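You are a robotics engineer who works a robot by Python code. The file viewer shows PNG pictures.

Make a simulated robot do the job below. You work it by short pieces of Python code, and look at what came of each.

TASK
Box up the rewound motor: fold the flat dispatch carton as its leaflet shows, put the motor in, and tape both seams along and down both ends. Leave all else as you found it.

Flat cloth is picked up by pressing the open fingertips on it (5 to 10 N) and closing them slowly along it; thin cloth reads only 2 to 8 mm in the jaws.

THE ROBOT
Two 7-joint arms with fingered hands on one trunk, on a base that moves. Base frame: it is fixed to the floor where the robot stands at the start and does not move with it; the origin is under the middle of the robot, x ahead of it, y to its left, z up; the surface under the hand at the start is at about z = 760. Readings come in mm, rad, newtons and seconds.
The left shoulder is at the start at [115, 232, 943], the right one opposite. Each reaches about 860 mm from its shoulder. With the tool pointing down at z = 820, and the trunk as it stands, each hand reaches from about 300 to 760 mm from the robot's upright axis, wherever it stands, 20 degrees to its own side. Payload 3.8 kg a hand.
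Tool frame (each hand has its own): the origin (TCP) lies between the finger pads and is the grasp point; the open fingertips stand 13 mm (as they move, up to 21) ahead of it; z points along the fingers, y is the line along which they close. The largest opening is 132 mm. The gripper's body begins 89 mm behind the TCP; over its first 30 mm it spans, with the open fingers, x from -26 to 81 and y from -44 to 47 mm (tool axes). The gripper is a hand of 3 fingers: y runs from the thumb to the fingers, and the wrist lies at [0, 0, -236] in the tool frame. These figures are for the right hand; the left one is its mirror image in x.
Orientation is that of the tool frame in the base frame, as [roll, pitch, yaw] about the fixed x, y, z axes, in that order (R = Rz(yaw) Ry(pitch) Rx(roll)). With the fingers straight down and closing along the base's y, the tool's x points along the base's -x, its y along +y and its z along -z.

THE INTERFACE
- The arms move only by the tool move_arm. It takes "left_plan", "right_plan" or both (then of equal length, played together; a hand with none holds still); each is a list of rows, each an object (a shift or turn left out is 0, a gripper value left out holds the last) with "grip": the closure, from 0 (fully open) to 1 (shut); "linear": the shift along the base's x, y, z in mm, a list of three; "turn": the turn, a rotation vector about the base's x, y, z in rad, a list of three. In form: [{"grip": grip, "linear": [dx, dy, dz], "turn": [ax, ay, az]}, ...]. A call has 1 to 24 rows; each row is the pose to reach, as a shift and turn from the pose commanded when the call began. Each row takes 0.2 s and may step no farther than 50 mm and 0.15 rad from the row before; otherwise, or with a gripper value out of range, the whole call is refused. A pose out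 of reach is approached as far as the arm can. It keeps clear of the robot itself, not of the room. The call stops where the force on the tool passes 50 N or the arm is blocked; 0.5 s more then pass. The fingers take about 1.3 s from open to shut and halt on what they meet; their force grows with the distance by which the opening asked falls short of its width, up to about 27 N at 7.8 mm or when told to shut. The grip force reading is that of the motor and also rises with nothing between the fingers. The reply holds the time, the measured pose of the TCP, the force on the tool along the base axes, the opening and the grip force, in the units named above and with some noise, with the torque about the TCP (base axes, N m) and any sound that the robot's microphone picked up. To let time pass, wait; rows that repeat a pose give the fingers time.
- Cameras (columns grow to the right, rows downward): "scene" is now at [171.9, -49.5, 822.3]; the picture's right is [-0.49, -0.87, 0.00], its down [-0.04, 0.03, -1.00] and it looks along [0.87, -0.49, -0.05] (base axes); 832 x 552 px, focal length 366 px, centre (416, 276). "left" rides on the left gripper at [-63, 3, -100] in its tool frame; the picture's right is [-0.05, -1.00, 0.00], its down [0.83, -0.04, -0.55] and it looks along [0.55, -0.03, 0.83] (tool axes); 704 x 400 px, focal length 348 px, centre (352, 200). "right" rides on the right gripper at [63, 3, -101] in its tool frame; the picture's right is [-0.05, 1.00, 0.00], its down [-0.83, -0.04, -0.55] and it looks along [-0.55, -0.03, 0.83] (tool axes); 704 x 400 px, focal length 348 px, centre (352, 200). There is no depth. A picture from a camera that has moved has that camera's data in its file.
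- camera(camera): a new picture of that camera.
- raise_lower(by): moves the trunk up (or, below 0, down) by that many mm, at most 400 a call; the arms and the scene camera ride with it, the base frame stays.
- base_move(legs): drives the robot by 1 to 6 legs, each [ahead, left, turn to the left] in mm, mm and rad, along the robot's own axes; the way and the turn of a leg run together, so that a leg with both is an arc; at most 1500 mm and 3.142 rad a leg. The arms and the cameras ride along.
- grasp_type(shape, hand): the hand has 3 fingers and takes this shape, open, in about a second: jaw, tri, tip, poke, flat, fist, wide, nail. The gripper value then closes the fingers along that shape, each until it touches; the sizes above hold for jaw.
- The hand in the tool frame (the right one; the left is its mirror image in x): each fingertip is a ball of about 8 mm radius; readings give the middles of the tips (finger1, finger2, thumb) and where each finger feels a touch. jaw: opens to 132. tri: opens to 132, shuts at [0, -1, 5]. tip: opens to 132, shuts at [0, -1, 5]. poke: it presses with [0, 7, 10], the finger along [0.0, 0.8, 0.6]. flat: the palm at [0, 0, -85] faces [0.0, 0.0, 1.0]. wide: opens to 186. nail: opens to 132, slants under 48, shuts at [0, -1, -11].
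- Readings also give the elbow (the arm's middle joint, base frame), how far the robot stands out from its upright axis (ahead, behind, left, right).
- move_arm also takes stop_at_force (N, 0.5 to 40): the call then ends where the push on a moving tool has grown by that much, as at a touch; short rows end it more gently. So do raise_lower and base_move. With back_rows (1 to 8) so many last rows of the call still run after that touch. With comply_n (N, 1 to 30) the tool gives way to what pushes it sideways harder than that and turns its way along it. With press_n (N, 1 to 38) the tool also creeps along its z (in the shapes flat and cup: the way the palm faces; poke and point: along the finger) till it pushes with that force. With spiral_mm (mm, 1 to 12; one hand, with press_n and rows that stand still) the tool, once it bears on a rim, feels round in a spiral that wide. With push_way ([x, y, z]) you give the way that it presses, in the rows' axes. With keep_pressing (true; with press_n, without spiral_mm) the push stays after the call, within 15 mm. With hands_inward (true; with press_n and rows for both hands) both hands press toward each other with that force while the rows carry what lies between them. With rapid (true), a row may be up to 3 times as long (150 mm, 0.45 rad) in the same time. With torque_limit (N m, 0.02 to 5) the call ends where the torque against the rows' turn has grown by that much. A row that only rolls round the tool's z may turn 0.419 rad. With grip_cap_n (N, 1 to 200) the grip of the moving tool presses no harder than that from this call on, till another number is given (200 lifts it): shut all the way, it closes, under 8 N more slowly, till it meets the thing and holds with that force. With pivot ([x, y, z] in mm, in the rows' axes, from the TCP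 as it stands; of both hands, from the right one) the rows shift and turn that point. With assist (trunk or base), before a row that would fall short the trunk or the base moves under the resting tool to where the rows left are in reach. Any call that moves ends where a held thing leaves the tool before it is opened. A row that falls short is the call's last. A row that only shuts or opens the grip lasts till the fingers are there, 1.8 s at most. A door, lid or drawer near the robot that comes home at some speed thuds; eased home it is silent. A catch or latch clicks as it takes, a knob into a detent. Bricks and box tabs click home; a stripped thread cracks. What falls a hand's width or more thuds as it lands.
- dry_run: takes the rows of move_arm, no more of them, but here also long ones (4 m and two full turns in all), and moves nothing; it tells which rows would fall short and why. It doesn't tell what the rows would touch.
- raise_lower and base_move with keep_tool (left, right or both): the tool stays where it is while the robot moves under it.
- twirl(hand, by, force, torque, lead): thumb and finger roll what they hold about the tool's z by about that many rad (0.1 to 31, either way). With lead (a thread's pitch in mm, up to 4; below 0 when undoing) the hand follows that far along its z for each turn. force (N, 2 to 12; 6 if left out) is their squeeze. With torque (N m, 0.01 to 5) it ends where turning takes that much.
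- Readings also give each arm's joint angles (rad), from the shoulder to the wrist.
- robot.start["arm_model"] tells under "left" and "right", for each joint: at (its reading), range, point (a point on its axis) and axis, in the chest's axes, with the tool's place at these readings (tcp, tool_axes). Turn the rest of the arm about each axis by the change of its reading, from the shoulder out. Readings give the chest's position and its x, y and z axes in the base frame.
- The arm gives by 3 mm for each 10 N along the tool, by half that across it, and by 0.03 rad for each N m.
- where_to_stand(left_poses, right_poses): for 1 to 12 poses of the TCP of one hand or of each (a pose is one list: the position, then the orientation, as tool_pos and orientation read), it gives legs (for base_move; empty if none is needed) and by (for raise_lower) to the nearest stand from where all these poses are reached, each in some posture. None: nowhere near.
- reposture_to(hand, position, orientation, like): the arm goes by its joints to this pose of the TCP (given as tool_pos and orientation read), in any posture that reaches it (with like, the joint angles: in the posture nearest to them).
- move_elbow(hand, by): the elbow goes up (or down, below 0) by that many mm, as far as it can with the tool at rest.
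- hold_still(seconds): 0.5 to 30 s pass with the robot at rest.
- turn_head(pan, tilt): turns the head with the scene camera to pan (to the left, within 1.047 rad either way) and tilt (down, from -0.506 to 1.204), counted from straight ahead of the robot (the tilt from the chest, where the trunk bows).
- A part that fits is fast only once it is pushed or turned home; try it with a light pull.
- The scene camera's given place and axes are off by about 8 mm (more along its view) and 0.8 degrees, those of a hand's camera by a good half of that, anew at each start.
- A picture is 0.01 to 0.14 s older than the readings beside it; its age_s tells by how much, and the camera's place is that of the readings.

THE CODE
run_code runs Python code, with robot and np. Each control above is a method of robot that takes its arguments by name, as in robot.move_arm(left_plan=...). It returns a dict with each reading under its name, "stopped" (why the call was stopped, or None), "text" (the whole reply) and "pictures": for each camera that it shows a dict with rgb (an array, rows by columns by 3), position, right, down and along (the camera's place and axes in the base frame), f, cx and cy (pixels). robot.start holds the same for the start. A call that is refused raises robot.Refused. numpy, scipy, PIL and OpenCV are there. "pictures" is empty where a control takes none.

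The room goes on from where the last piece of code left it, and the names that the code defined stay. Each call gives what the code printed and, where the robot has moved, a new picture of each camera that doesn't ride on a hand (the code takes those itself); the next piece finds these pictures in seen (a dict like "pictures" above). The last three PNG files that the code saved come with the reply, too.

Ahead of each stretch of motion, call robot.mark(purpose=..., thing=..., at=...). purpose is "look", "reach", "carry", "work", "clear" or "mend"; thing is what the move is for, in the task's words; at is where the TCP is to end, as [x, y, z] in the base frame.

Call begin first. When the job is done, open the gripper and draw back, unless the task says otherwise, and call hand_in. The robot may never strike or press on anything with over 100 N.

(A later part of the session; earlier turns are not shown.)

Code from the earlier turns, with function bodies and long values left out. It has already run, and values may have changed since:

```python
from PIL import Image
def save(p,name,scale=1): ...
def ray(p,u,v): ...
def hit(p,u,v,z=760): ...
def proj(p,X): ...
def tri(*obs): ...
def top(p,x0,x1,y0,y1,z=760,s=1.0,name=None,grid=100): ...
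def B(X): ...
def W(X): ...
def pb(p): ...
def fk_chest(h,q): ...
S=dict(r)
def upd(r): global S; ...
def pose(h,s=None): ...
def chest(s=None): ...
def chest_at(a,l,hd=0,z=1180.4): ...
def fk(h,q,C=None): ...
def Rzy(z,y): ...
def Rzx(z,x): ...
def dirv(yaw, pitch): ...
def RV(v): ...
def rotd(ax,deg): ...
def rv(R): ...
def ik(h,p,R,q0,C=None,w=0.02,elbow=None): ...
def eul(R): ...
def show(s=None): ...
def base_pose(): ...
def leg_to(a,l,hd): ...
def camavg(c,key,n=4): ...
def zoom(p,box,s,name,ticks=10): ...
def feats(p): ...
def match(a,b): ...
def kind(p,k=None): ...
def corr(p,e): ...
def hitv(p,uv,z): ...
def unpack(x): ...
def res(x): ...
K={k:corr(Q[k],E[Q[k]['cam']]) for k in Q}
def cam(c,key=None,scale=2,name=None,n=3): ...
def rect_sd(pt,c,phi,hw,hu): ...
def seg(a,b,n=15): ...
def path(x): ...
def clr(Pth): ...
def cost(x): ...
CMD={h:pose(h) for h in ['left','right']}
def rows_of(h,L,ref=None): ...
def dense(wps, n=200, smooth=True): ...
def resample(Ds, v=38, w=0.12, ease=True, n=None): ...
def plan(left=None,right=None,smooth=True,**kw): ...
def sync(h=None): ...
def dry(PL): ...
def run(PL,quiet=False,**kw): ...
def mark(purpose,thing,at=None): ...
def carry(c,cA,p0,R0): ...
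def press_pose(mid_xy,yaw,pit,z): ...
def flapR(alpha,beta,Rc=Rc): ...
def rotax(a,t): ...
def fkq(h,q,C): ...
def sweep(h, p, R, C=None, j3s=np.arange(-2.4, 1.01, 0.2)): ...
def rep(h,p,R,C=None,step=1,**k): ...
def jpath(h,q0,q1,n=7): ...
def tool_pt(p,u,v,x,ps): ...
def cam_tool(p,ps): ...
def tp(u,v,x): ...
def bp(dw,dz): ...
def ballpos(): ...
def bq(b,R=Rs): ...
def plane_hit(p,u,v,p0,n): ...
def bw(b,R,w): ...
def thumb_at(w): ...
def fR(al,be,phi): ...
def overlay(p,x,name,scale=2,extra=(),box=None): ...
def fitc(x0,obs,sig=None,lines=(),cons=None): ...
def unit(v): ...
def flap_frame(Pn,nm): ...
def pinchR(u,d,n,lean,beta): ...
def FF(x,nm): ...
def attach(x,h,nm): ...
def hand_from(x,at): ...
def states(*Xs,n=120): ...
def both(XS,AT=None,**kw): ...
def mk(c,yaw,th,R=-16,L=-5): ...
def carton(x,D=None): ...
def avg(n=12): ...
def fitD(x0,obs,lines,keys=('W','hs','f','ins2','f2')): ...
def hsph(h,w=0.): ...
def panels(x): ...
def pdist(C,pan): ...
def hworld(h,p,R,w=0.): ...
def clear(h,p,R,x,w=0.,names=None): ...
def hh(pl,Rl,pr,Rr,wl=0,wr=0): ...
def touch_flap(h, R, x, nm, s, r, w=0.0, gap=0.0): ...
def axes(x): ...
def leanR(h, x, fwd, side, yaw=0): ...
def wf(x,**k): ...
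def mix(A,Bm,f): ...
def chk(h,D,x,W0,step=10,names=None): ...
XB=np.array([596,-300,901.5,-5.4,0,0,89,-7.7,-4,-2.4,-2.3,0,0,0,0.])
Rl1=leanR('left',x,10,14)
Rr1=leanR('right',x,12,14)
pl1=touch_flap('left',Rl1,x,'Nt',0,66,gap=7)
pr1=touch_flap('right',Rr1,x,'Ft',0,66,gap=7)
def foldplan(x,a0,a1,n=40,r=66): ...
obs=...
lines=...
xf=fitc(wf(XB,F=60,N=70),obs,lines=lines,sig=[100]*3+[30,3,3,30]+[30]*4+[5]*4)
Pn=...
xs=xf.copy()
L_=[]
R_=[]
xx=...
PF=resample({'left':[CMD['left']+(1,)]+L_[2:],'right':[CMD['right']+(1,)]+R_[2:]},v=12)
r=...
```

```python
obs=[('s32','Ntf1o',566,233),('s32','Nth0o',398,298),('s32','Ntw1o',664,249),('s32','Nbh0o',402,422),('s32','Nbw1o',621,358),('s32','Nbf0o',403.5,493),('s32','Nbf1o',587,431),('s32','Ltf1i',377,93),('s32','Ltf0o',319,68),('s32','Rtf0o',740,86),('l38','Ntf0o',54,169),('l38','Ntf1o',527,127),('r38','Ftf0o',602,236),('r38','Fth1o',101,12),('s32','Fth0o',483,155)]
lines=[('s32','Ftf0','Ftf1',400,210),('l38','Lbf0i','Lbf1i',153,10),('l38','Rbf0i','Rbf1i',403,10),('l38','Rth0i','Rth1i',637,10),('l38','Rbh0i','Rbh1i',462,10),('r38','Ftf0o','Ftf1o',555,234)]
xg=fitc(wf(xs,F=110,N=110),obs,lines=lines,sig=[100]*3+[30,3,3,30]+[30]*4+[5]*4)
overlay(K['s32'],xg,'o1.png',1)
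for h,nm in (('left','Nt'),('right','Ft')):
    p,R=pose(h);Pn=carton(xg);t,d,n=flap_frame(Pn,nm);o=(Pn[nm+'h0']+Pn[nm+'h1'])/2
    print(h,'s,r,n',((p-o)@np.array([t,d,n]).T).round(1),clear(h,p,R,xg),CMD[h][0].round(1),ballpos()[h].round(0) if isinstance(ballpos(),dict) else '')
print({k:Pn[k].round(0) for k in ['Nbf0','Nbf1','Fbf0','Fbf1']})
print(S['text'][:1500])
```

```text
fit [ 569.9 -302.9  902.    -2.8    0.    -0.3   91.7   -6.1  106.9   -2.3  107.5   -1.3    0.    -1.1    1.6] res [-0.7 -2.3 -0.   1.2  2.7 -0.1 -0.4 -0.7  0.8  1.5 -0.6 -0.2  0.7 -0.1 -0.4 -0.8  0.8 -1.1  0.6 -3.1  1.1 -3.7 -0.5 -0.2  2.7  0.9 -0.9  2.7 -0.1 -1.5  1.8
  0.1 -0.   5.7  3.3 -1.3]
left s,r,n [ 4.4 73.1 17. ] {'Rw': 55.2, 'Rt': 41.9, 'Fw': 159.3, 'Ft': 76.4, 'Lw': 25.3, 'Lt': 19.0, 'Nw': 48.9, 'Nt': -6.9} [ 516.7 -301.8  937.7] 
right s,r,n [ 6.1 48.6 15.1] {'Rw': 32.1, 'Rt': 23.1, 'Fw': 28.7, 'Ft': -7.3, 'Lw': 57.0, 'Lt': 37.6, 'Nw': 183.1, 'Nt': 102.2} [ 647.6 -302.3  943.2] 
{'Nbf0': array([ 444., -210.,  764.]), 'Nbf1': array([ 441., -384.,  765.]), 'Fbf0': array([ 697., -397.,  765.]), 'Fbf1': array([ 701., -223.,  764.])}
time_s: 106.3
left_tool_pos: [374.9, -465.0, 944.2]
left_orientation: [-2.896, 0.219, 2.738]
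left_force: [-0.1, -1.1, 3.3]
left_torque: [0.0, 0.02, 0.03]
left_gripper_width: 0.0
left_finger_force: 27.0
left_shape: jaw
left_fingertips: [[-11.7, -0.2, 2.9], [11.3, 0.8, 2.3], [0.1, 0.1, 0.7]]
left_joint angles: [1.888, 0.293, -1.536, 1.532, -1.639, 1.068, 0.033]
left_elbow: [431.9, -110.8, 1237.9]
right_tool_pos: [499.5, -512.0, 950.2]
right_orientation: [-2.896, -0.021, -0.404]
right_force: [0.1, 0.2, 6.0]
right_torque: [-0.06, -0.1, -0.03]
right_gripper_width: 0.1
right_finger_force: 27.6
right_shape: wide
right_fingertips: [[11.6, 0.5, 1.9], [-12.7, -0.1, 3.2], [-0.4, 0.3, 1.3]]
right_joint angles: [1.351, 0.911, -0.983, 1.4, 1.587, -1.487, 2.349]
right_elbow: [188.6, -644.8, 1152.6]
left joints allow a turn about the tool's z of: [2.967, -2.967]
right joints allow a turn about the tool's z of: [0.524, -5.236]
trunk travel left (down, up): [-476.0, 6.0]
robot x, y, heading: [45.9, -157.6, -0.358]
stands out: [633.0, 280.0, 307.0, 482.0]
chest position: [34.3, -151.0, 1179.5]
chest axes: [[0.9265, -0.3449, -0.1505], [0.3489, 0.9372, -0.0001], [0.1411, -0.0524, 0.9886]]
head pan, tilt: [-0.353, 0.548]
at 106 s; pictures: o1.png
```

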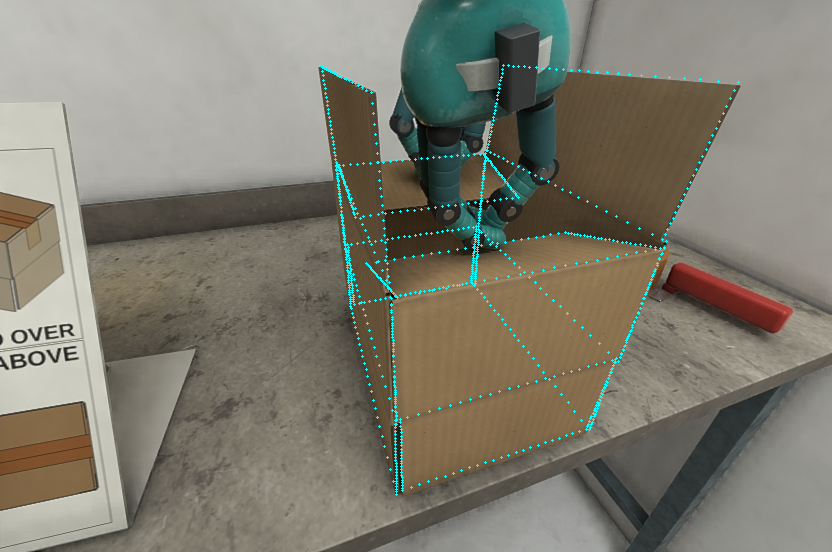

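```python
Pn=carton(xg);D={}
for h,nm in (('left','Nt'),('right','Ft')):
    t,d,n=flap_frame(Pn,nm);o=(Pn[nm+'h0']+Pn[nm+'h1'])/2;p,R=CMD[h]
    ax=np.cross(d,-n)
    D[h]=[(o+rotd(ax,a)@(p-o),R,1) for a in np.linspace(0,19,20)]
    print(h,D[h][-1][0].round(0),clear(h,D[h][-1][0],R,wf(xg,F=130,N=130)))
P1=resample(D,v=10)
D2={'left':dense([D['left'][-1],(np.array([520,-298,960.]),CMD['left'][1],1),(np.array([520,-290,1000.]),CMD['left'][1],1)]),
    'right':dense([D['right'][-1],(np.array([648,-304,962.]),CMD['right'][1],1),(np.array([644,-312,1000.]),CMD['right'][1],1)])}
P2=resample(D2,v=30)
mark('work','carton short flaps',P1['right'][-1][0])
r=run({h:P1[h]+[P1[h][-1]] for h in P1});cam('scene','s33',1,'s33.png');cam('left','l39',1,False);cam('right','r39',1,False)
mark('clear','carton short flaps',P2['right'][-1][0])
r=run(P2);cam('scene','s34',2,'s34.png');cam('left','l40',1,False);cam('right','r40',1,'r40.png')
```

```text
left [ 509. -302.  914.] {'Rw': 39.7, 'Rt': 38.3, 'Fw': 147.7, 'Ft': 100.1, 'Lw': 18.1, 'Lt': 14.9, 'Nw': 35.3, 'Nt': -7.7}
right [ 653. -302.  927.] {'Rw': 20.7, 'Rt': 20.5, 'Fw': 23.7, 'Ft': -10.1, 'Lw': 45.3, 'Lt': 36.8, 'Nw': 184.7, 'Nt': 124.1}
t 108.0 stopped: None
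left p [ 507.3 -303.2  920.5] z [ 0.2  -0.25 -0.95] y [ 0.09  0.97 -0.24] F [1.8 0.4 1.9] T [ 0.    0.02 -0.02] w 0.0 gf 27.0
   q [ 1.86  0.28 -1.57  1.55 -1.69  1.04  0.08] elbow [ 445.   46. 1228.]
right p [ 652.7 -301.8  932.3] z [ 0.03  0.24 -0.97] y [-0.03 -0.97 -0.24] F [-1.8 -0.5  5.1] T [ 0.02 -0.06 -0.04] w 0.1 gf 26.9
   q [ 1.33  0.89 -0.99  1.37  1.57 -1.46  2.33] elbow [ 406. -535. 1144.]
  >> left joints allow a turn about the tool's z of: [2.967, -2.967]
  >> right joints allow a turn about the tool's z of: [0.698, -5.236]
t 109.5 stopped: None
left p [ 517.6 -291.3 1006.1] z [ 0.2  -0.25 -0.95] y [ 0.09  0.97 -0.24] F [ 0.7 -0.1  0.1] T [-0.02 -0.02  0.  ] w 0.0 gf 26.8
   q [ 1.96  0.37 -1.46  1.56 -1.54  1.15 -0.01] elbow [ 441.   59. 1269.]
right p [ 643.8 -312.  1002.4] z [ 0.02  0.24 -0.97] y [-0.03 -0.97 -0.24] F [-0.1 -0.1  0.1] T [ 0.02  0.02 -0.02] w 0.1 gf 27.1
   q [ 1.42  0.96 -0.96  1.41  1.66 -1.57  2.36] elbow [ 401. -544. 1179.]
  >> left joints allow a turn about the tool's z of: [2.967, -2.967]
  >> right joints allow a turn about the tool's z of: [0.524, -5.236]
at 109 s; pictures: scene, s33.png, s34.png, r40.png
```

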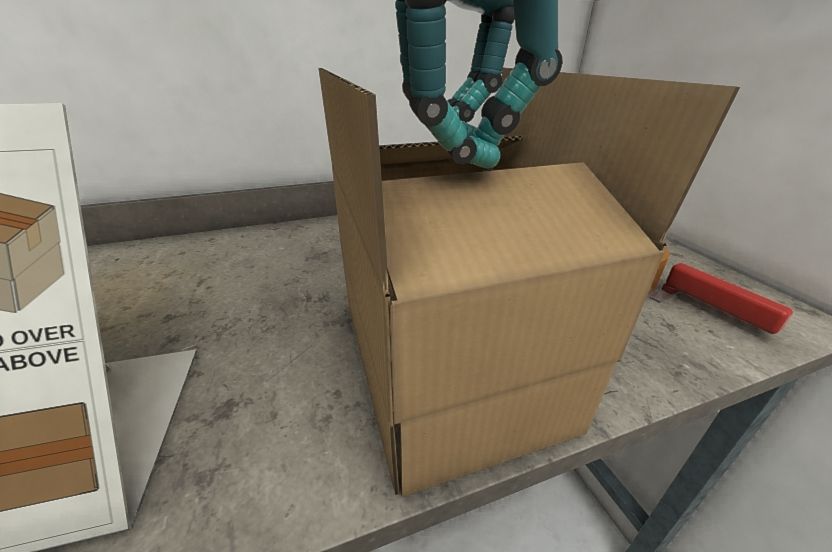

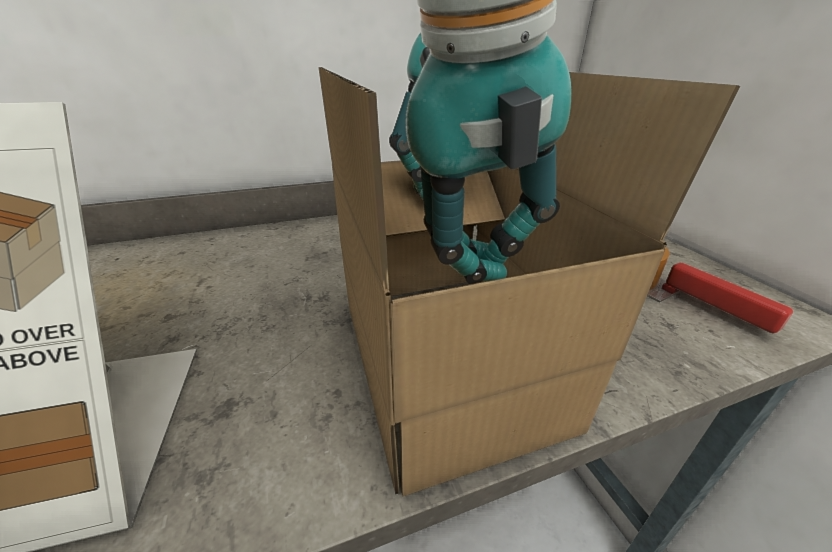

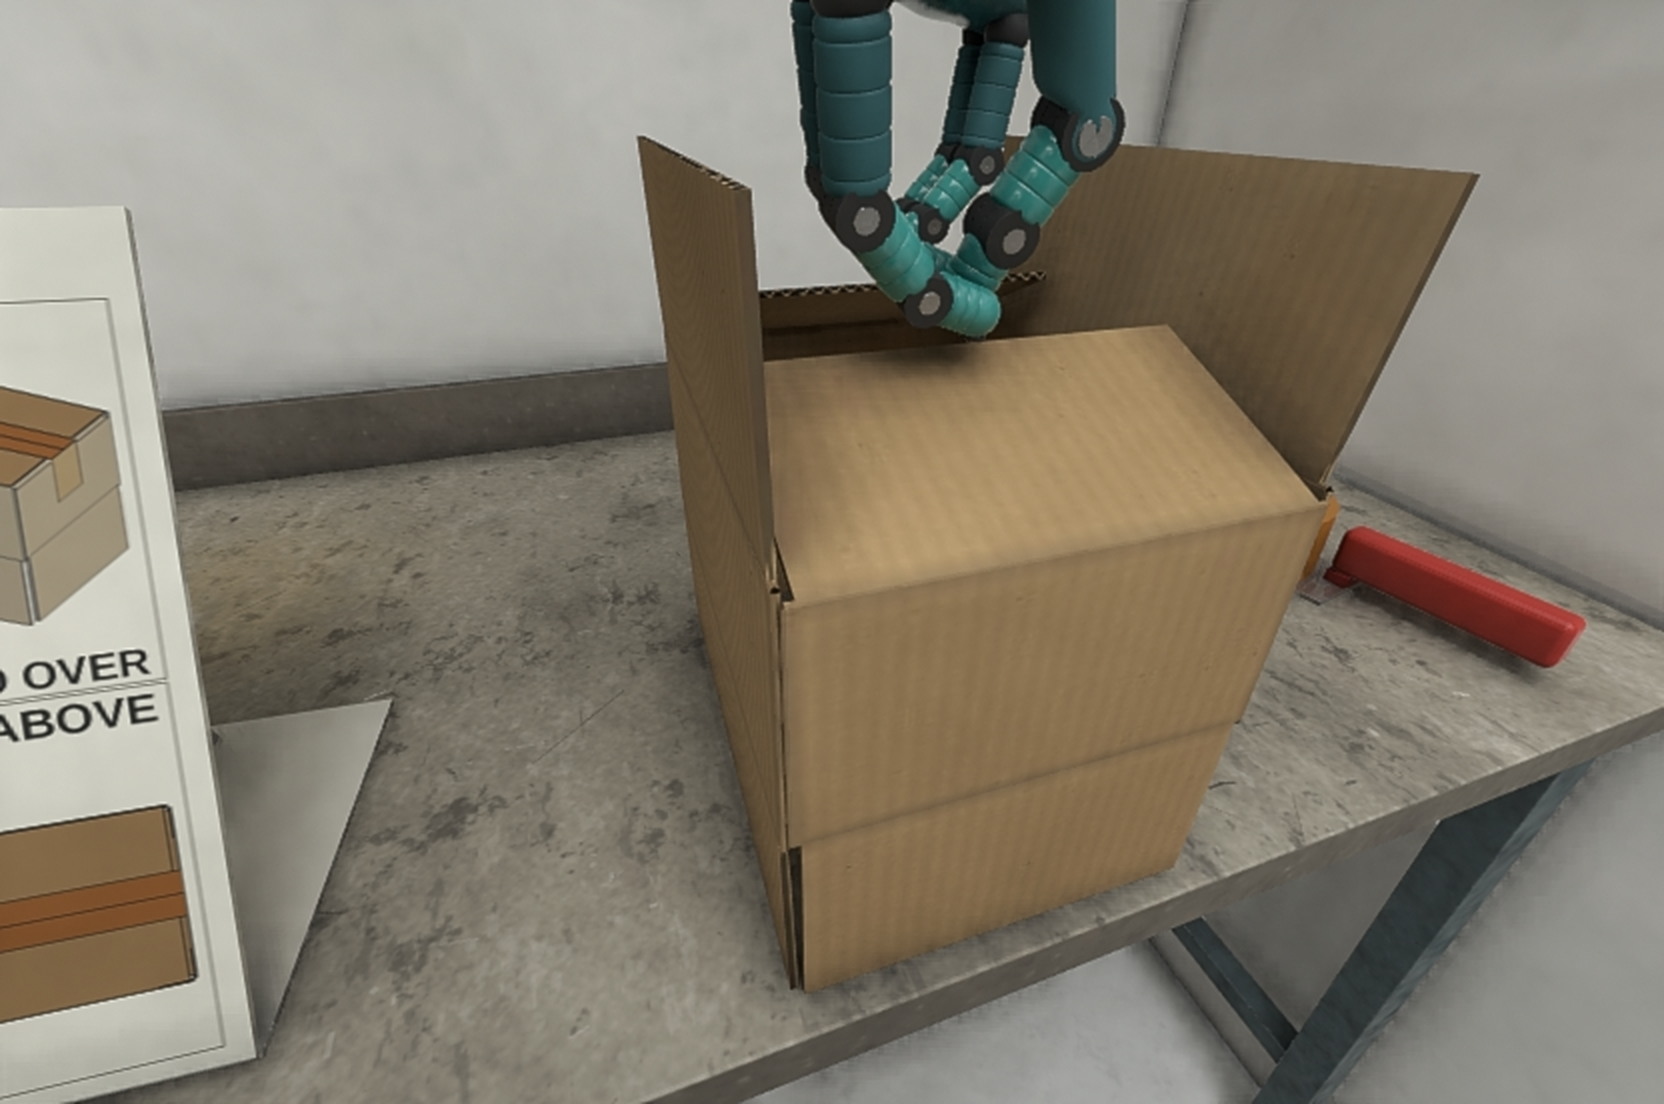

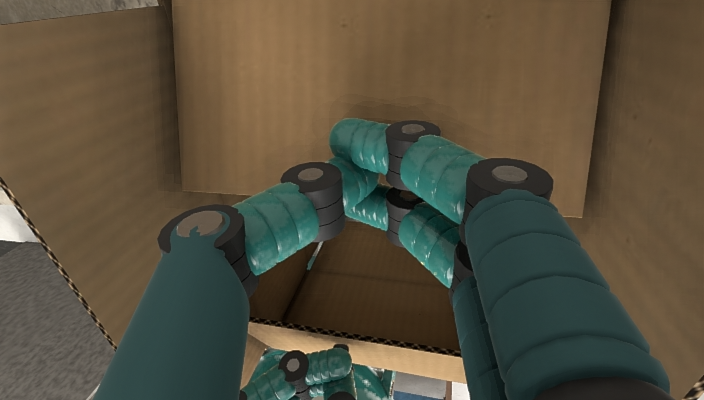

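```python
sync('left');sync('right')
obs=[('s34','Ntf1o',584,163),('s34','Nth0o',397,300),('s34','Ntw1o',664,251),('s34','Nbh0o',401,423),('s34','Nbw1o',621,360),('s34','Nbf0o',403.5,495),('s34','Nbf1o',587,433),('s34','Ltf1i',375.5,95),('s34','Ltf0o',319,68.5),('s34','Rtf0o',740,87.5),('s34','Ftf0',523,137.5),('r40','Ftf0o',583,217),('r40','Ftf1o',183,191),('r40','Ntf0o',248,322)]
lines=[('s34','Ftf0','Ftf1',390,146.5),('s34','Ntf0o','Ntf1o',390,180.5)]
XH=fitc(wf(xg,F=66,N=66),obs,lines=lines,sig=[100]*3+[30,3,3,30]+[30]*4+[5]*4)
save(K['r5'],'g1.png',2)
zoom(K['s26'],(560,190,810,350),6,'g2.png',20)
print([k for k in K])
```

```text
fit [ 570.5 -302.5  900.1   -1.6    0.2    0.4   90.7   -5.7   66.2   -4.5   67.9   -1.3    0.    -1.1    1.1] res [  2.7   1.3   5.8  -0.5   3.    1.4   2.6  -1.4   0.5   1.8  -0.   -0.6   0.3   0.5   1.8   0.1  -4.2   0.6  -0.4   2.4  -0.1   1.7   1.4   1.7   0.   -0.9
 -17.6  -6.6   0.3  -0.3]
['scene', 'left', 'right', 's1', 's2', 's3', 'left3', 'right3', 'r4', 's5', 'r5', 'l5', 'r6', 's6', 'r7', 's7', 'r8', 'r9', 'r10', 'r11', 's8', 'r12', 'r13', 'r14', 's9', 'r15', 's10', 'r16', 's11', 'r17', 's12', 'r18', 's13', 'r19', 'r20', 's14', 'r21', 's15', 'r22', 's16', 's17', 'r23', 's18', 'r24', 's19', 'r25', 'l25', 'l26', 's20', 'l27', 's21', 's22', 'l28', 'r28', 's23', 'l29', 'r29', 's24', 'l30', 'r30', 's25', 'l31', 'r31', 's26', 'l32', 'r32', 's27', 'l33', 'r33', 's28', 'l34', 'r34', 's29', 'l35', 'r35', 's30', 'l36', 'r36', 's31', 'l37', 'r37', 's32', 'l38', 'r38', 's33', 'l39', 'r39', 's34', 'l40', 'r40']
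at 109 s; pictures: g1.png, g2.png
```

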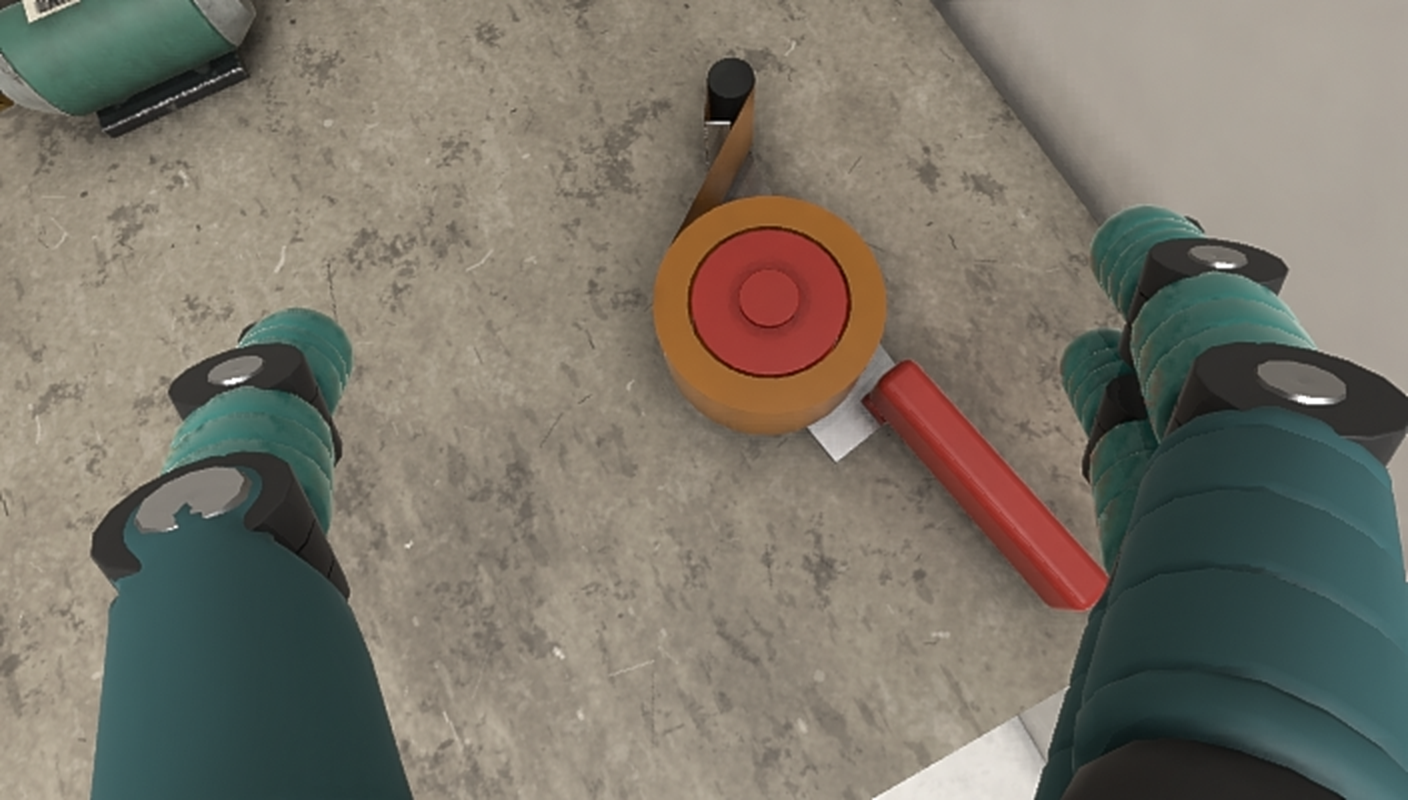

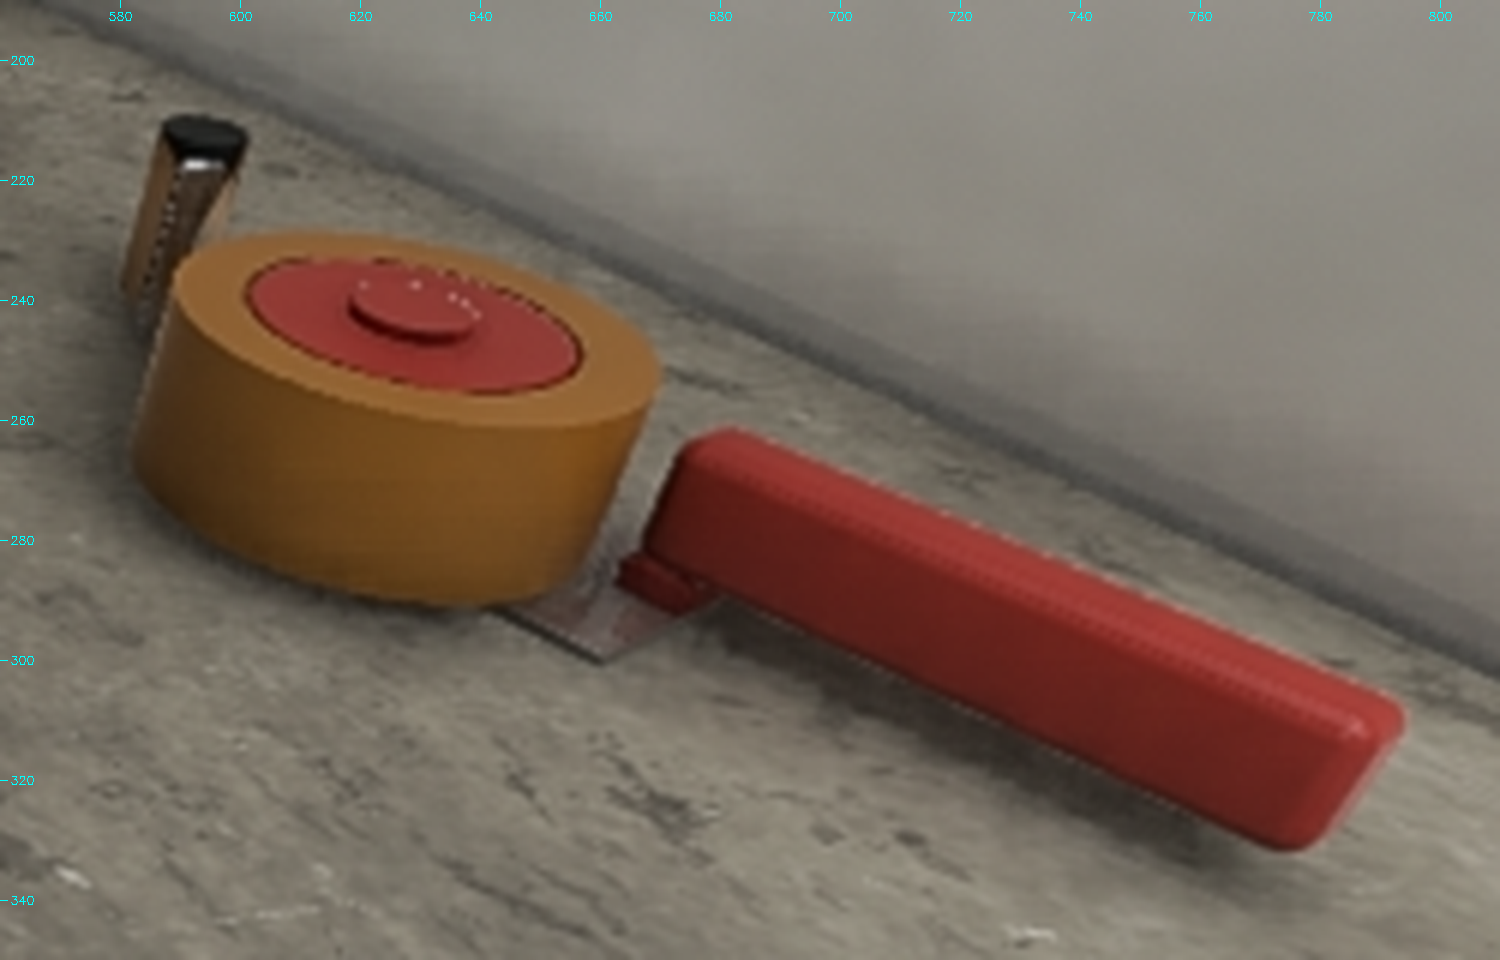

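```python
ims=[]
for k in ['scene','s1','s2','s3','s5','s7']:
    print(k,K[k]['position'].round(0),K[k]['along'].round(2));ims.append(K[k]['rgb'])
Image.fromarray(np.vstack([np.hstack(ims[0:2]),np.hstack(ims[2:4]),np.hstack(ims[4:6])])).save('m.png')
```

```text
scene [173.  10. 824.] [ 0.99 -0.14 -0.06]
s1 [166.  73. 790.] [ 0.8   0.45 -0.39]
s2 [ 191.   82. 1074.] [ 0.8   0.45 -0.39]
s3 [ 195.    5. 1084.] [ 0.92 -0.27 -0.3 ]
s5 [ 295. -167. 1062.] [ 0.8  -0.29 -0.52]
s7 [ 295. -167. 1062.] [ 0.8  -0.29 -0.52]
at 109 s; pictures: m.png
```

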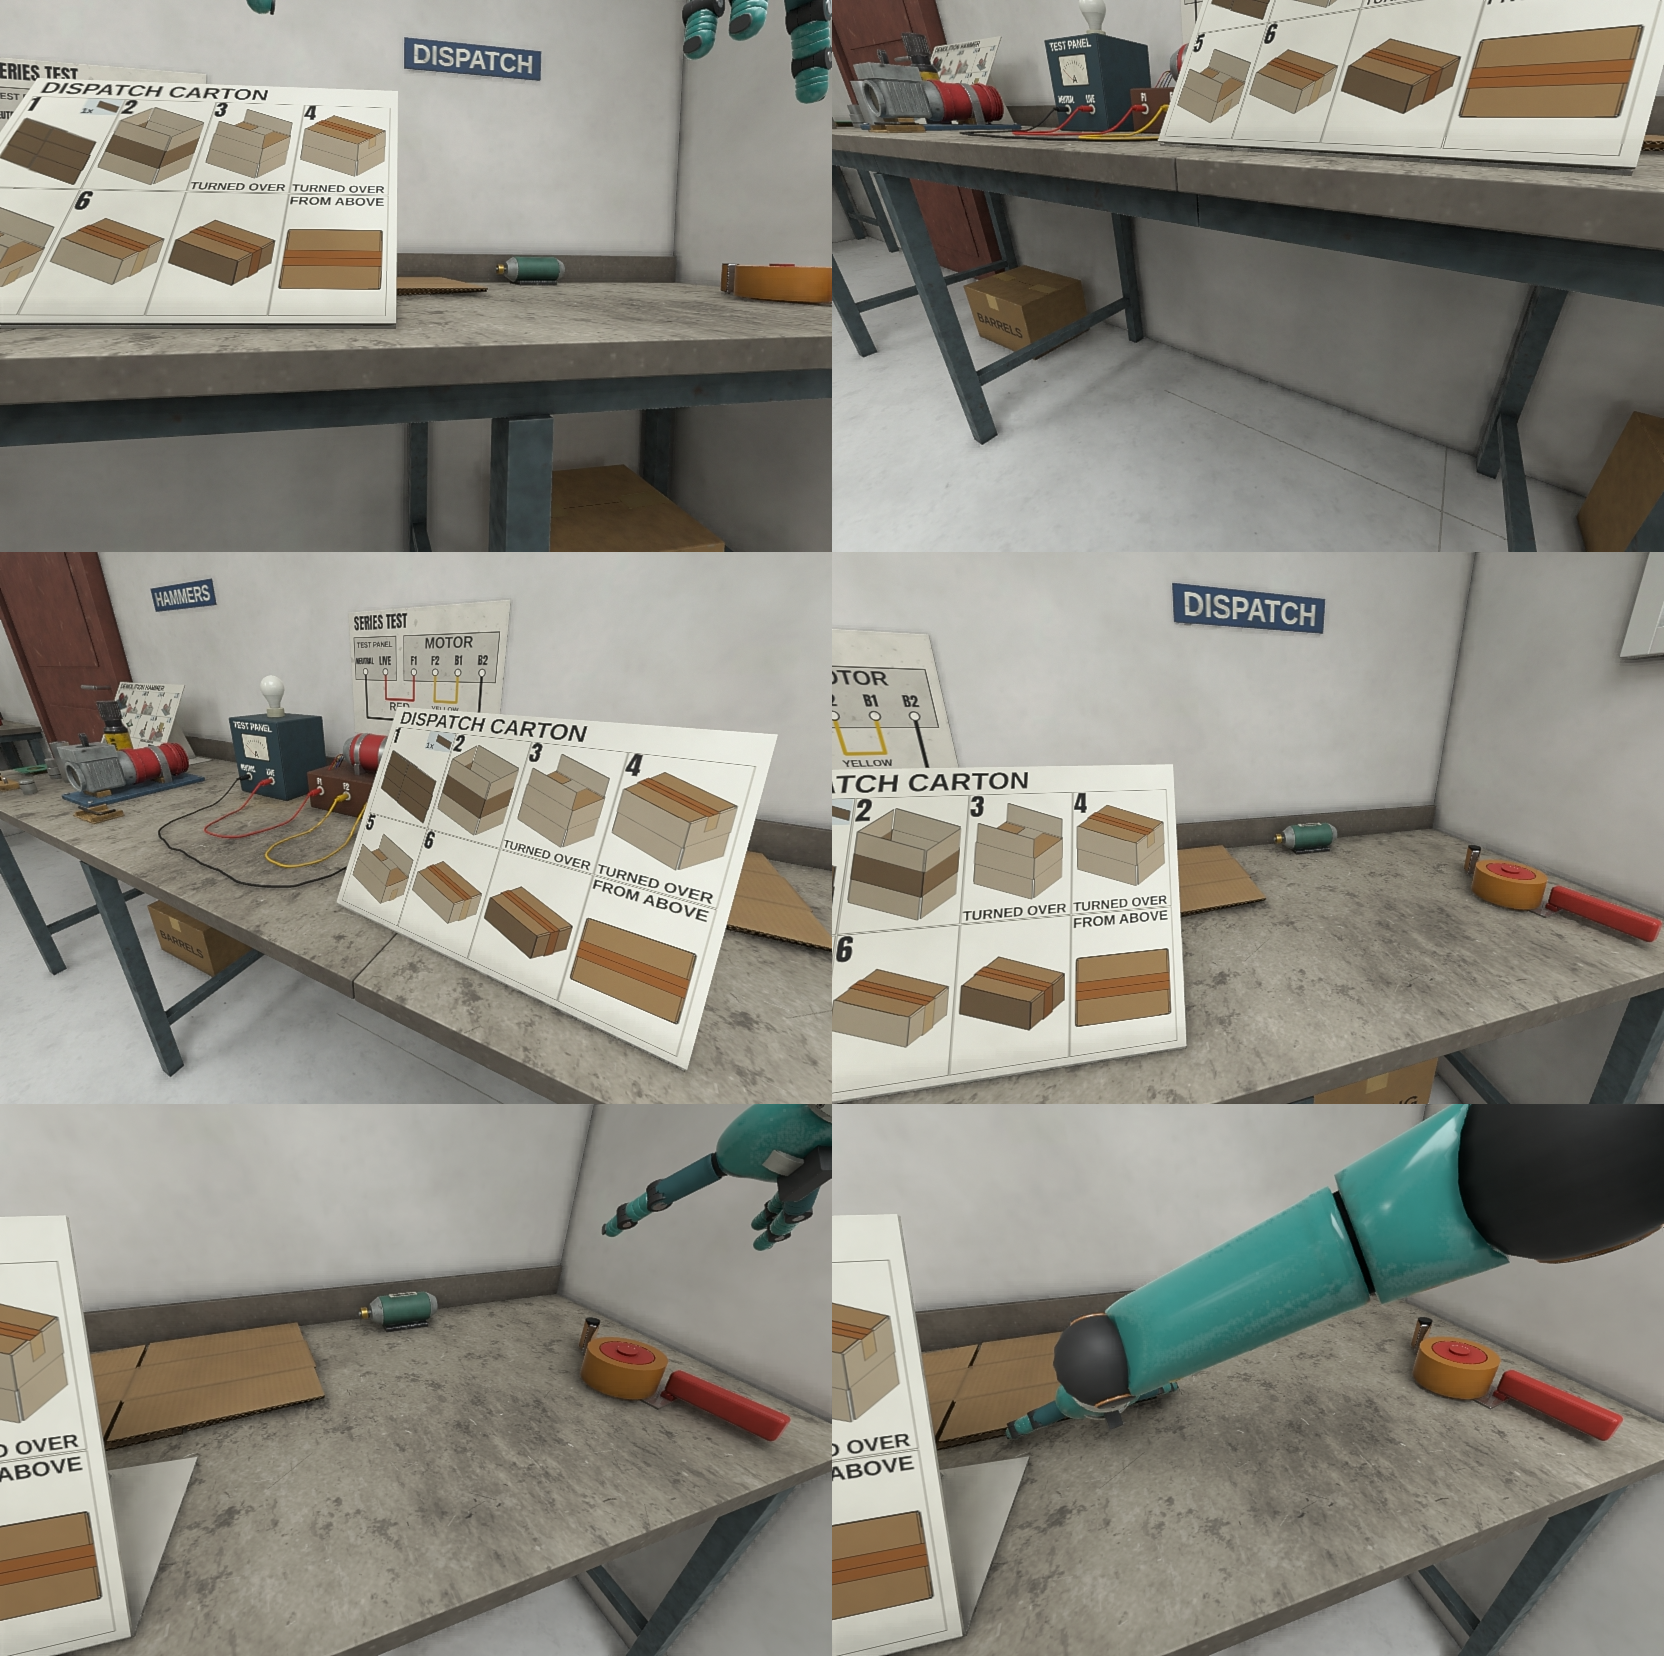

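```python
def gunR(x,phi):
    u,v,k=axes(x);f=np.radians(phi);al=-np.cos(f)*k+np.sin(f)*u;la=np.cos(f)*u+np.sin(f)*k
    return np.array([al,la,np.cross(al,la)]).T
G0=(np.array([765,-665,789.]),rotd([0,0,1],10))
def toolof(G,gp,Rg): return G[0]+G[1]@gp,G[1]@Rg
gp=np.array([-188,37,-8.])
xb=np.array([585,-302,901.5,-2,0,0,90]+[0]*8,float);u,v,k=axes(xb);c=xb[:3]
def rollerpos(x,s,z): u,v,k=axes(x);return np.array([x[0],x[1],0])+s*u+z*k
for nm,Rg in (('cam at handle end',Rzy([0,0,-1],[0,1,0])),('cam at roller side',Rzy([0,0,-1],[0,-1,0]))):
    print('=====',nm,Rg[:,0])
    for lab,G,C in (('lying',G0,None),('far wall',(rollerpos(xb,143,908),gunR(xb,10)),None),('top far',(rollerpos(xb,125,968),gunR(xb,10)),None),('top mid',(rollerpos(xb,0,968),gunR(xb,15)),None),('near wall, base -150',(rollerpos(xb,-143,908),gunR(xb,52)),chest_at(-60,-131,0,1178))):
        p,R=toolof(G,gp,Rg);print(lab,p.round(0),'wrist',(p-236*R[:,2]).round(0))
        rep('right',p,R,C,step=3,j3s=np.arange(-2.4,0.9,0.2))
```

```text
===== cam at handle end [-1.  0.  0.]
lying [ 573. -661.  781.] wrist [ 573. -661. 1017.]
   q [ 1.6   1.18 -2.4   1.09] el [ 360. -594. 1215.] | B1 [ 2.46 -0.77 -1.97] ok | B2 [-0.68  0.77  1.17] ok
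   q [ 1.32  1.29 -1.8   1.1 ] el [ 325. -626. 1179.] | B1 [ 1.99 -0.95 -1.78] ok | B2 [-1.15  0.95  1.36] ok
   q [ 1.    1.27 -1.2   1.1 ] el [ 299. -639. 1133.] | B1 [ 1.65 -1.16 -1.72] ok | B2 [-1.49  1.16  1.42] ok
   q [ 0.73  1.13 -0.6   1.09] el [ 281. -632. 1074.] | B1 [ 1.28 -1.41 -1.75] ok | B2 [-1.86  1.41  1.39] ok
   q [0.63 0.84 0.   1.08] el [ 283. -591. 1005.] | B1 [ 0.77 -1.69 -1.91] ok | B2 [-2.37  1.69  1.23] ok
   q [0.73 0.5  0.6  1.09] el [ 320. -511.  965.] | B1 [ 0.08 -1.85 -2.27] ok | B2 [-3.07  1.85  0.87] --
far wall [ 732. -299. 1100.] wrist [ 724. -535. 1100.]
   none
top far [ 714. -298. 1160.] wrist [ 706. -534. 1160.]
   q [ 1.83  0.85 -2.4   0.72] el [ 423. -494. 1248.] | B1 [-2.16 -1.62 -0.56] ok | B2 [0.99 1.62 2.58] ok
   q [ 1.65  0.95 -1.8   0.73] el [ 412. -523. 1217.] | B1 [-2.65 -1.49 -0.42] ok | B2 [0.49 1.49 2.73] ok
   q [ 1.44  0.93 -1.2   0.73] el [ 407. -534. 1176.] | B1 [-3.14 -1.44 -0.23] -- | B2 [0.   1.44 2.91] ok
   q [ 1.28  0.82 -0.6   0.72] el [ 408. -522. 1132.] | B1 [ 2.62 -1.49 -0.03] ok | B2 [-0.52  1.49  3.11] --
   q [1.22 0.62 0.   0.72] el [ 417. -487. 1099.] | B1 [ 2.05 -1.65  0.12] ok | B2 [-1.09  1.65 -3.02] --
   q [1.28 0.42 0.6  0.72] el [ 431. -438. 1093.] | B1 [ 1.45 -1.88  0.16] ok | B2 [-1.69  1.88 -2.98] --
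top mid [ 572. -294. 1159.] wrist [ 564. -529. 1159.]
   q [ 2.09  1.32 -2.4   1.63] el [ 322. -593. 1324.] | B1 [-2.39 -1.26 -0.93] ok | B2 [0.75 1.26 2.21] ok
   q [ 1.69  1.45 -1.8   1.65] el [ 303. -630. 1266.] | B1 [-2.69 -1.11 -0.7 ] ok | B2 [0.45 1.11 2.44] ok
   q [ 1.26  1.43 -1.2   1.65] el [ 293. -646. 1208.] | B1 [-2.97 -1.04 -0.46] -- | B2 [0.17 1.04 2.68] ok
   q [ 0.89  1.26 -0.6   1.63] el [ 289. -644. 1130.] | B1 [ 2.91 -1.05 -0.13] -- | B2 [-0.23  1.05  3.01] --
   q [0.72 0.82 0.   1.62] el [ 307. -579. 1015.] | B1 [ 2.29 -1.31  0.33] ok | B2 [-0.85  1.31 -2.81] ok
   q [0.89 0.25 0.6  1.63] el [ 361. -423.  967.] | B1 [ 1.71 -1.9   0.59] ok | B2 [-1.44  1.9  -2.55] ok
near wall, base -150 [ 317. -285. 1053.] wrist [ 309. -520. 1053.]
   q [ 1.87  1.4  -2.4   1.93] el [ 145. -624. 1281.] | B1 [-2.43 -1.12 -1.94] ok | B2 [0.71 1.12 1.21] ok
   q [ 1.42  1.52 -1.8   1.95] el [ 109. -657. 1229.] | B1 [-2.69 -0.98 -1.69] ok | B2 [0.46 0.98 1.45] ok
   q [ 0.95  1.51 -1.2   1.95] el [  84. -672. 1180.] | B1 [-2.92 -0.92 -1.46] -- | B2 [0.22 0.92 1.69] ok
   q [ 0.52  1.34 -0.6   1.93] el [  56. -672. 1104.] | B1 [ 2.98 -0.91 -1.09] -- | B2 [-0.16  0.91  2.05] ok
   q [0.31 0.8  0.   1.92] el [  36. -599.  958.] | B1 [ 2.29 -1.21 -0.49] ok | B2 [-0.85  1.21  2.65] ok
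   q [0.52 0.07 0.6  1.93] el [  94. -397.  885.] | B1 [ 1.75 -1.95 -0.15] ok | B2 [-1.39  1.95  3.  ] --
===== cam at roller side [1. 0. 0.]
lying [ 573. -661.  781.] wrist [ 573. -661. 1017.]
   q [ 1.6   1.18 -2.4   1.09] el [ 360. -594. 1215.] | B1 [ 2.46 -0.77  1.17] ok | B2 [-0.68  0.77 -1.97] ok
   q [ 1.32  1.29 -1.8   1.1 ] el [ 325. -626. 1179.] | B1 [ 1.99 -0.95  1.36] ok | B2 [-1.15  0.95 -1.78] ok
   q [ 1.    1.27 -1.2   1.1 ] el [ 299. -639. 1133.] | B1 [ 1.65 -1.16  1.42] ok | B2 [-1.49  1.16 -1.72] ok
   q [ 0.73  1.13 -0.6   1.09] el [ 281. -632. 1074.] | B1 [ 1.28 -1.41  1.39] ok | B2 [-1.86  1.41 -1.75] ok
   q [0.63 0.84 0.   1.08] el [ 283. -591. 1005.] | B1 [ 0.77 -1.68  1.23] ok | B2 [-2.37  1.68 -1.91] ok
   q [0.73 0.5  0.6  1.09] el [ 320. -511.  965.] | B1 [ 0.08 -1.85  0.87] ok | B2 [-3.06  1.85 -2.27] --
far wall [ 732. -299. 1100.] wrist [ 724. -535. 1100.]
   none
top far [ 714. -298. 1160.] wrist [ 706. -534. 1160.]
   q [ 1.83  0.85 -2.4   0.72] el [ 423. -494. 1248.] | B1 [-2.16 -1.62  2.58] ok | B2 [ 0.99  1.62 -0.56] ok
   q [ 1.65  0.95 -1.8   0.73] el [ 412. -523. 1217.] | B1 [-2.65 -1.49  2.73] ok | B2 [ 0.49  1.49 -0.42] ok
   q [ 1.44  0.93 -1.2   0.73] el [ 407. -534. 1176.] | B1 [-3.14 -1.44  2.91] -- | B2 [ 0.    1.44 -0.23] ok
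   q [ 1.28  0.82 -0.6   0.72] el [ 408. -522. 1132.] | B1 [ 2.62 -1.49  3.11] -- | B2 [-0.52  1.49 -0.03] ok
   q [1.22 0.62 0.   0.72] el [ 417. -487. 1099.] | B1 [ 2.05 -1.65 -3.02] -- | B2 [-1.09  1.65  0.12] ok
   q [1.28 0.42 0.6  0.72] el [ 431. -438. 1093.] | B1 [ 1.45 -1.88 -2.98] -- | B2 [-1.69  1.88  0.16] ok
top mid [ 572. -294. 1159.] wrist [ 564. -529. 1159.]
   q [ 2.09  1.32 -2.4   1.63] el [ 322. -593. 1324.] | B1 [-2.39 -1.25  2.21] ok | B2 [ 0.75  1.25 -0.93] ok
   q [ 1.69  1.45 -1.8   1.65] el [ 303. -630. 1266.] | B1 [-2.69 -1.11  2.44] ok | B2 [ 0.45  1.11 -0.7 ] ok
   q [ 1.26  1.43 -1.2   1.65] el [ 293. -646. 1208.] | B1 [-2.97 -1.04  2.68] -- | B2 [ 0.17  1.04 -0.46] ok
   q [ 0.89  1.26 -0.6   1.63] el [ 289. -644. 1130.] | B1 [ 2.91 -1.05  3.01] -- | B2 [-0.23  1.05 -0.13] ok
   q [0.72 0.82 0.   1.62] el [ 307. -579. 1015.] | B1 [ 2.29 -1.31 -2.81] ok | B2 [-0.85  1.31  0.33] ok
   q [0.89 0.25 0.6  1.63] el [ 361. -423.  967.] | B1 [ 1.71 -1.9  -2.55] ok | B2 [-1.44  1.9   0.59] ok
near wall, base -150 [ 317. -285. 1053.] wrist [ 309. -520. 1053.]
   q [ 1.87  1.4  -2.4   1.93] el [ 145. -624. 1281.] | B1 [-2.43 -1.12  1.21] ok | B2 [ 0.71  1.12 -1.94] ok
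   q [ 1.42  1.52 -1.8   1.95] el [ 109. -657. 1229.] | B1 [-2.69 -0.98  1.45] ok | B2 [ 0.46  0.98 -1.69] ok
   q [ 0.95  1.51 -1.2   1.95] el [  84. -672. 1180.] | B1 [-2.92 -0.92  1.68] -- | B2 [ 0.22  0.92 -1.46] ok
   q [ 0.52  1.34 -0.6   1.93] el [  56. -672. 1104.] | B1 [ 2.98 -0.91  2.05] -- | B2 [-0.16  0.91 -1.09] ok
   q [0.31 0.8  0.   1.92] el [  36. -599.  958.] | B1 [ 2.29 -1.21  2.65] ok | B2 [-0.85  1.21 -0.49] ok
   q [0.52 0.07 0.6  1.93] el [  94. -397.  885.] | B1 [ 1.75 -1.95  3.  ] -- | B2 [-1.39  1.95 -0.15] ok
at 109 s; pictures: none, as the robot has not moved
```

```python
a=top(K['r5'],560,800,-730,-550,z=762,s=4,grid=20);b=top(K['r5'],560,800,-730,-550,z=814,s=4,grid=20)
Image.fromarray(np.hstack([a,b])).save('g1.png')
print(K['r5']['position'])
for k in K:
    if k[0]=='r' and k[1:].isdigit():
        uv=proj(K[k],np.array([[740,-660,790.],[540,-675,790.]]));d=(np.array([740,-660,790.])-K[k]['position'])@K[k]['along']
        if d>0 and 0<uv[0,0]<704 and 0<uv[0,1]<400: print(k,K[k]['position'].round(0),uv.round(0).tolist())
```

```text
[ 545.706 -554.615 1116.858]
r5 [ 546. -555. 1117.] [[372.0, 75.0], [486.0, 235.0]]
r24 [ 484. -378.  884.] [[449.0, 309.0], [365.0, 552.0]]
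at 109 s; pictures: g1.png
```

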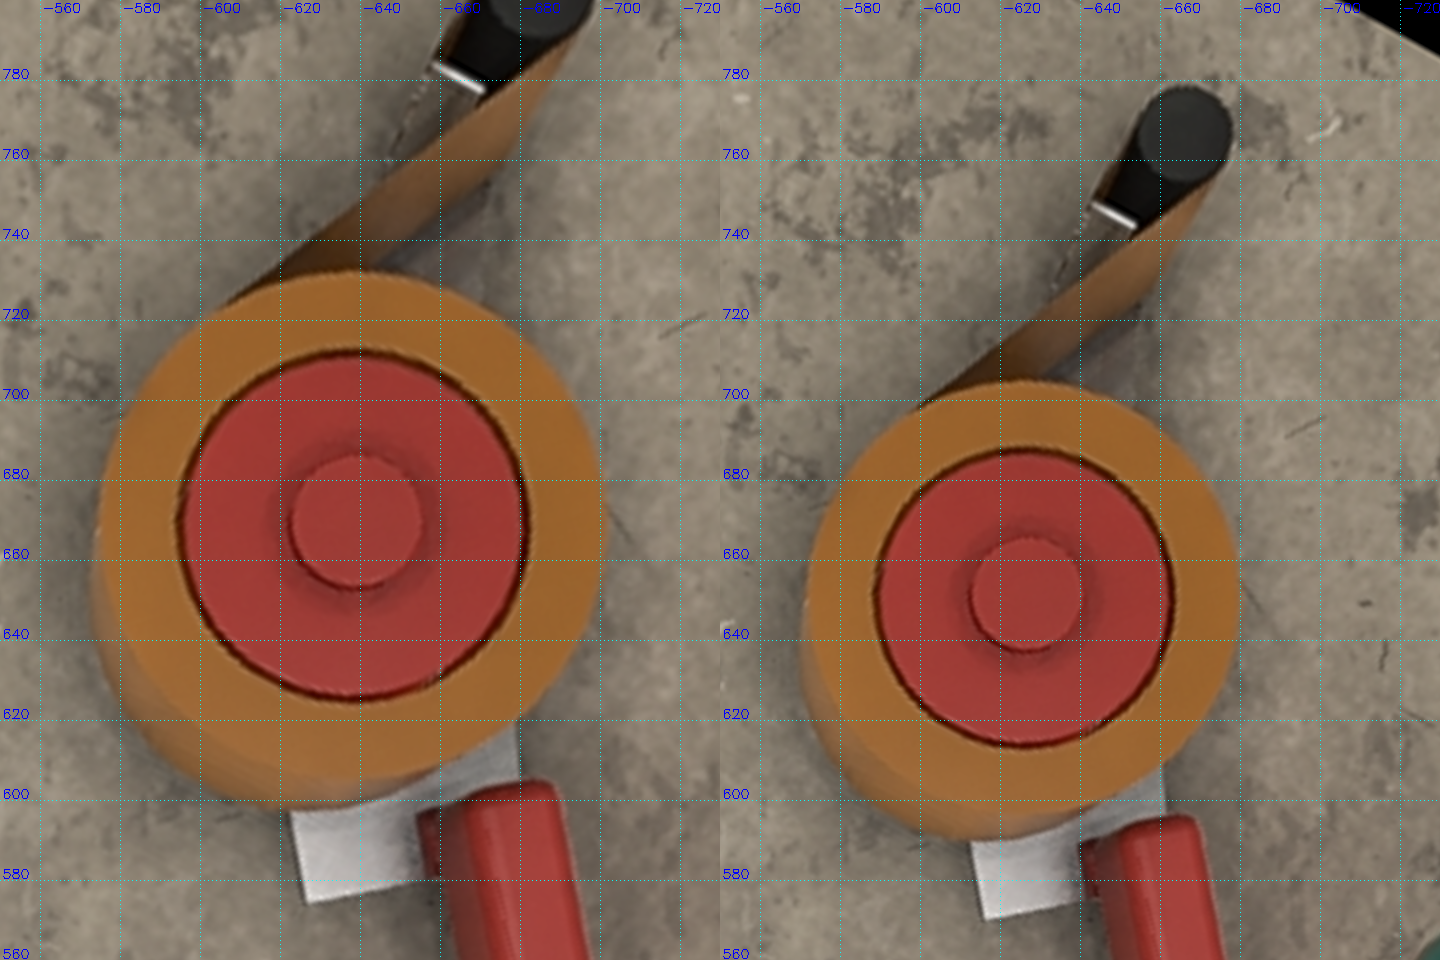

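```python
XH=np.array([570.3,-302.7,901.5,-2.2,0,0,91,-5.8,66,-3.5,68,0,0,0,0.])
def sideR(h,x,lam,gam=90,roll=0):
    u,v,k=axes(x);sg=1 if h=='left' else -1;g=np.radians(gam);la=np.radians(lam)
    y=np.cos(g)*sg*v+np.sin(g)*u;out=-np.cos(g)*u+np.sin(g)*sg*v
    z=-np.cos(la)*k-np.sin(la)*out;R=Rzy(z,y)
    return rotd(unit(np.cross(y,k)),roll)@R   # roll>0 lifts the fingers, lowers the thumb
WL=104;gL=1-WL/132
Rl2=sideR('left',XH,48);Rr2=sideR('right',XH,46,70)
pl2=touch_flap('left',Rl2,XH,'Lt',45,64,WL,gap=8);pr2=touch_flap('right',Rr2,XH,'Rt',12,64,0,gap=8)
print(pl2.round(0),pr2.round(0))
(pl0,Rl0),(pr0,Rr0)=CMD['left'],CMD['right']
DL=dense([(pl0,Rl0,1),(pl0+[0,12,52],mix(Rl0,Rl2,.25),1),(np.array([524,-222,1078.]),mix(Rl0,Rl2,.68),.7),(pl2+[0,4,42],mix(Rl0,Rl2,.95),gL+.05),(pl2,Rl2,gL)])
DR=dense([(pr0,Rr0,1),(pr0+[-8,-14,54],mix(Rr0,Rr2,.25),1),(np.array([606,-392,1072.]),mix(Rr0,Rr2,.68),1),(pr2+[2,-4,34],mix(Rr0,Rr2,.93),1),(pr2,Rr2,1)])
chk('left',DL,XH,132,4);chk('right',DR,XH,186,4)
print('hh',min(hh(a[0],a[1],b[0],b[1],132*(1-a[2])) for a,b in list(zip(DL,DR))[::5]))
P1=resample({'left':DL,'right':DR},v=36,w=0.135)
r=dry(P1)
for h,p,R in (('left',pl2,Rl2),('right',pr2,Rr2)):
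    q,e=ik(h,p,R,np.array(S[h+'_joint angles']));print(h,q.round(2),round(e,1),fk(h,q,chest())[2][3].round(0))
xx=wf(XH,L=90,R=90,F=90,N=90)
for h,R,nm,s,w in (('left',Rl2,'Lt',45,WL),('right',Rr2,'Rt',12,0)):
    p=touch_flap(h,R,xx,nm,s,60,w);print(h,p.round(0));rep(h,p,R,step=4)
```

```text
[ 529. -176. 1015.] [ 579. -427. 1014.]
left {'Lt': (6.9, 136), 'Nt': (6.3, 0)}
right {'Rt': (4.9, 140), 'Ft': (2.1, 0)}
hh 51.7
DRY 14 rows: every row is in reach
left fingertips at the last pose, as now bent (base frame): [[429.0, -361.0, 1021.0], [437.0, -347.0, 1003.0], [432.0, -352.0, 1014.0]]
right fingertips at the last pose, as now bent (base frame): [[398.0, -597.0, 1022.0], [387.0, -609.0, 1004.0], [392.0, -604.0, 1014.0]]
left [ 1.47  0.91 -1.21  1.84 -1.21  0.79 -2.12] 0.0 [ 407.  270. 1181.]
right [ 0.62  1.37 -0.29  1.72  2.02 -1.18  0.72] 0.0 [ 233. -671. 1132.]
left [ 525. -271.  977.]
   q [ 2.31  0.38 -2.4   1.68] el [ 403.   51. 1362.] | B1 [-2.05 -0.48 -0.68] ok | B2 [1.09 0.48 2.46] ok
   q [ 1.74  0.66 -1.6   1.69] el [ 443.  176. 1224.] | B1 [ 2.07 -0.47  1.02] ok | B2 [-1.07  0.47 -2.12] ok
   q [ 1.16  0.42 -0.8   1.68] el [ 410.  161. 1041.] | B1 [ 1.39 -1.16  1.17] ok | B2 [-1.75  1.16 -1.97] ok
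   q [ 0.85 -0.34  0.    1.66] el [304. -29. 953.] | B1 [ 0.6  -1.92  0.7 ] ok | B2 [-2.54  1.92 -2.44] ok
right [ 583. -333.  977.]
   q [ 2.11  1.36 -2.4   1.88] el [ 311. -602. 1325.] | B1 [ 3.12 -0.43 -0.04] -- | B2 [-0.02  0.43  3.1 ] --
   q [ 1.52  1.5  -1.6   1.89] el [ 285. -645. 1247.] | B1 [ 2.35 -0.57  0.61] ok | B2 [-0.79  0.57 -2.53] ok
   q [ 0.92  1.39 -0.8   1.88] el [ 271. -658. 1159.] | B1 [ 1.96 -0.84  0.89] ok | B2 [-1.18  0.84 -2.26] ok
   q [0.59 0.78 0.   1.86] el [ 278. -578.  986.] | B1 [ 1.44 -1.53  0.98] ok | B2 [-1.7   1.53 -2.16] ok
   q [ 0.92 -0.07  0.8   1.88] el [ 351. -328.  954.] | B1 [ 0.47 -2.36  0.39] -- | B2 [-2.67  2.36 -2.75] --
at 109 s; pictures: scene
```

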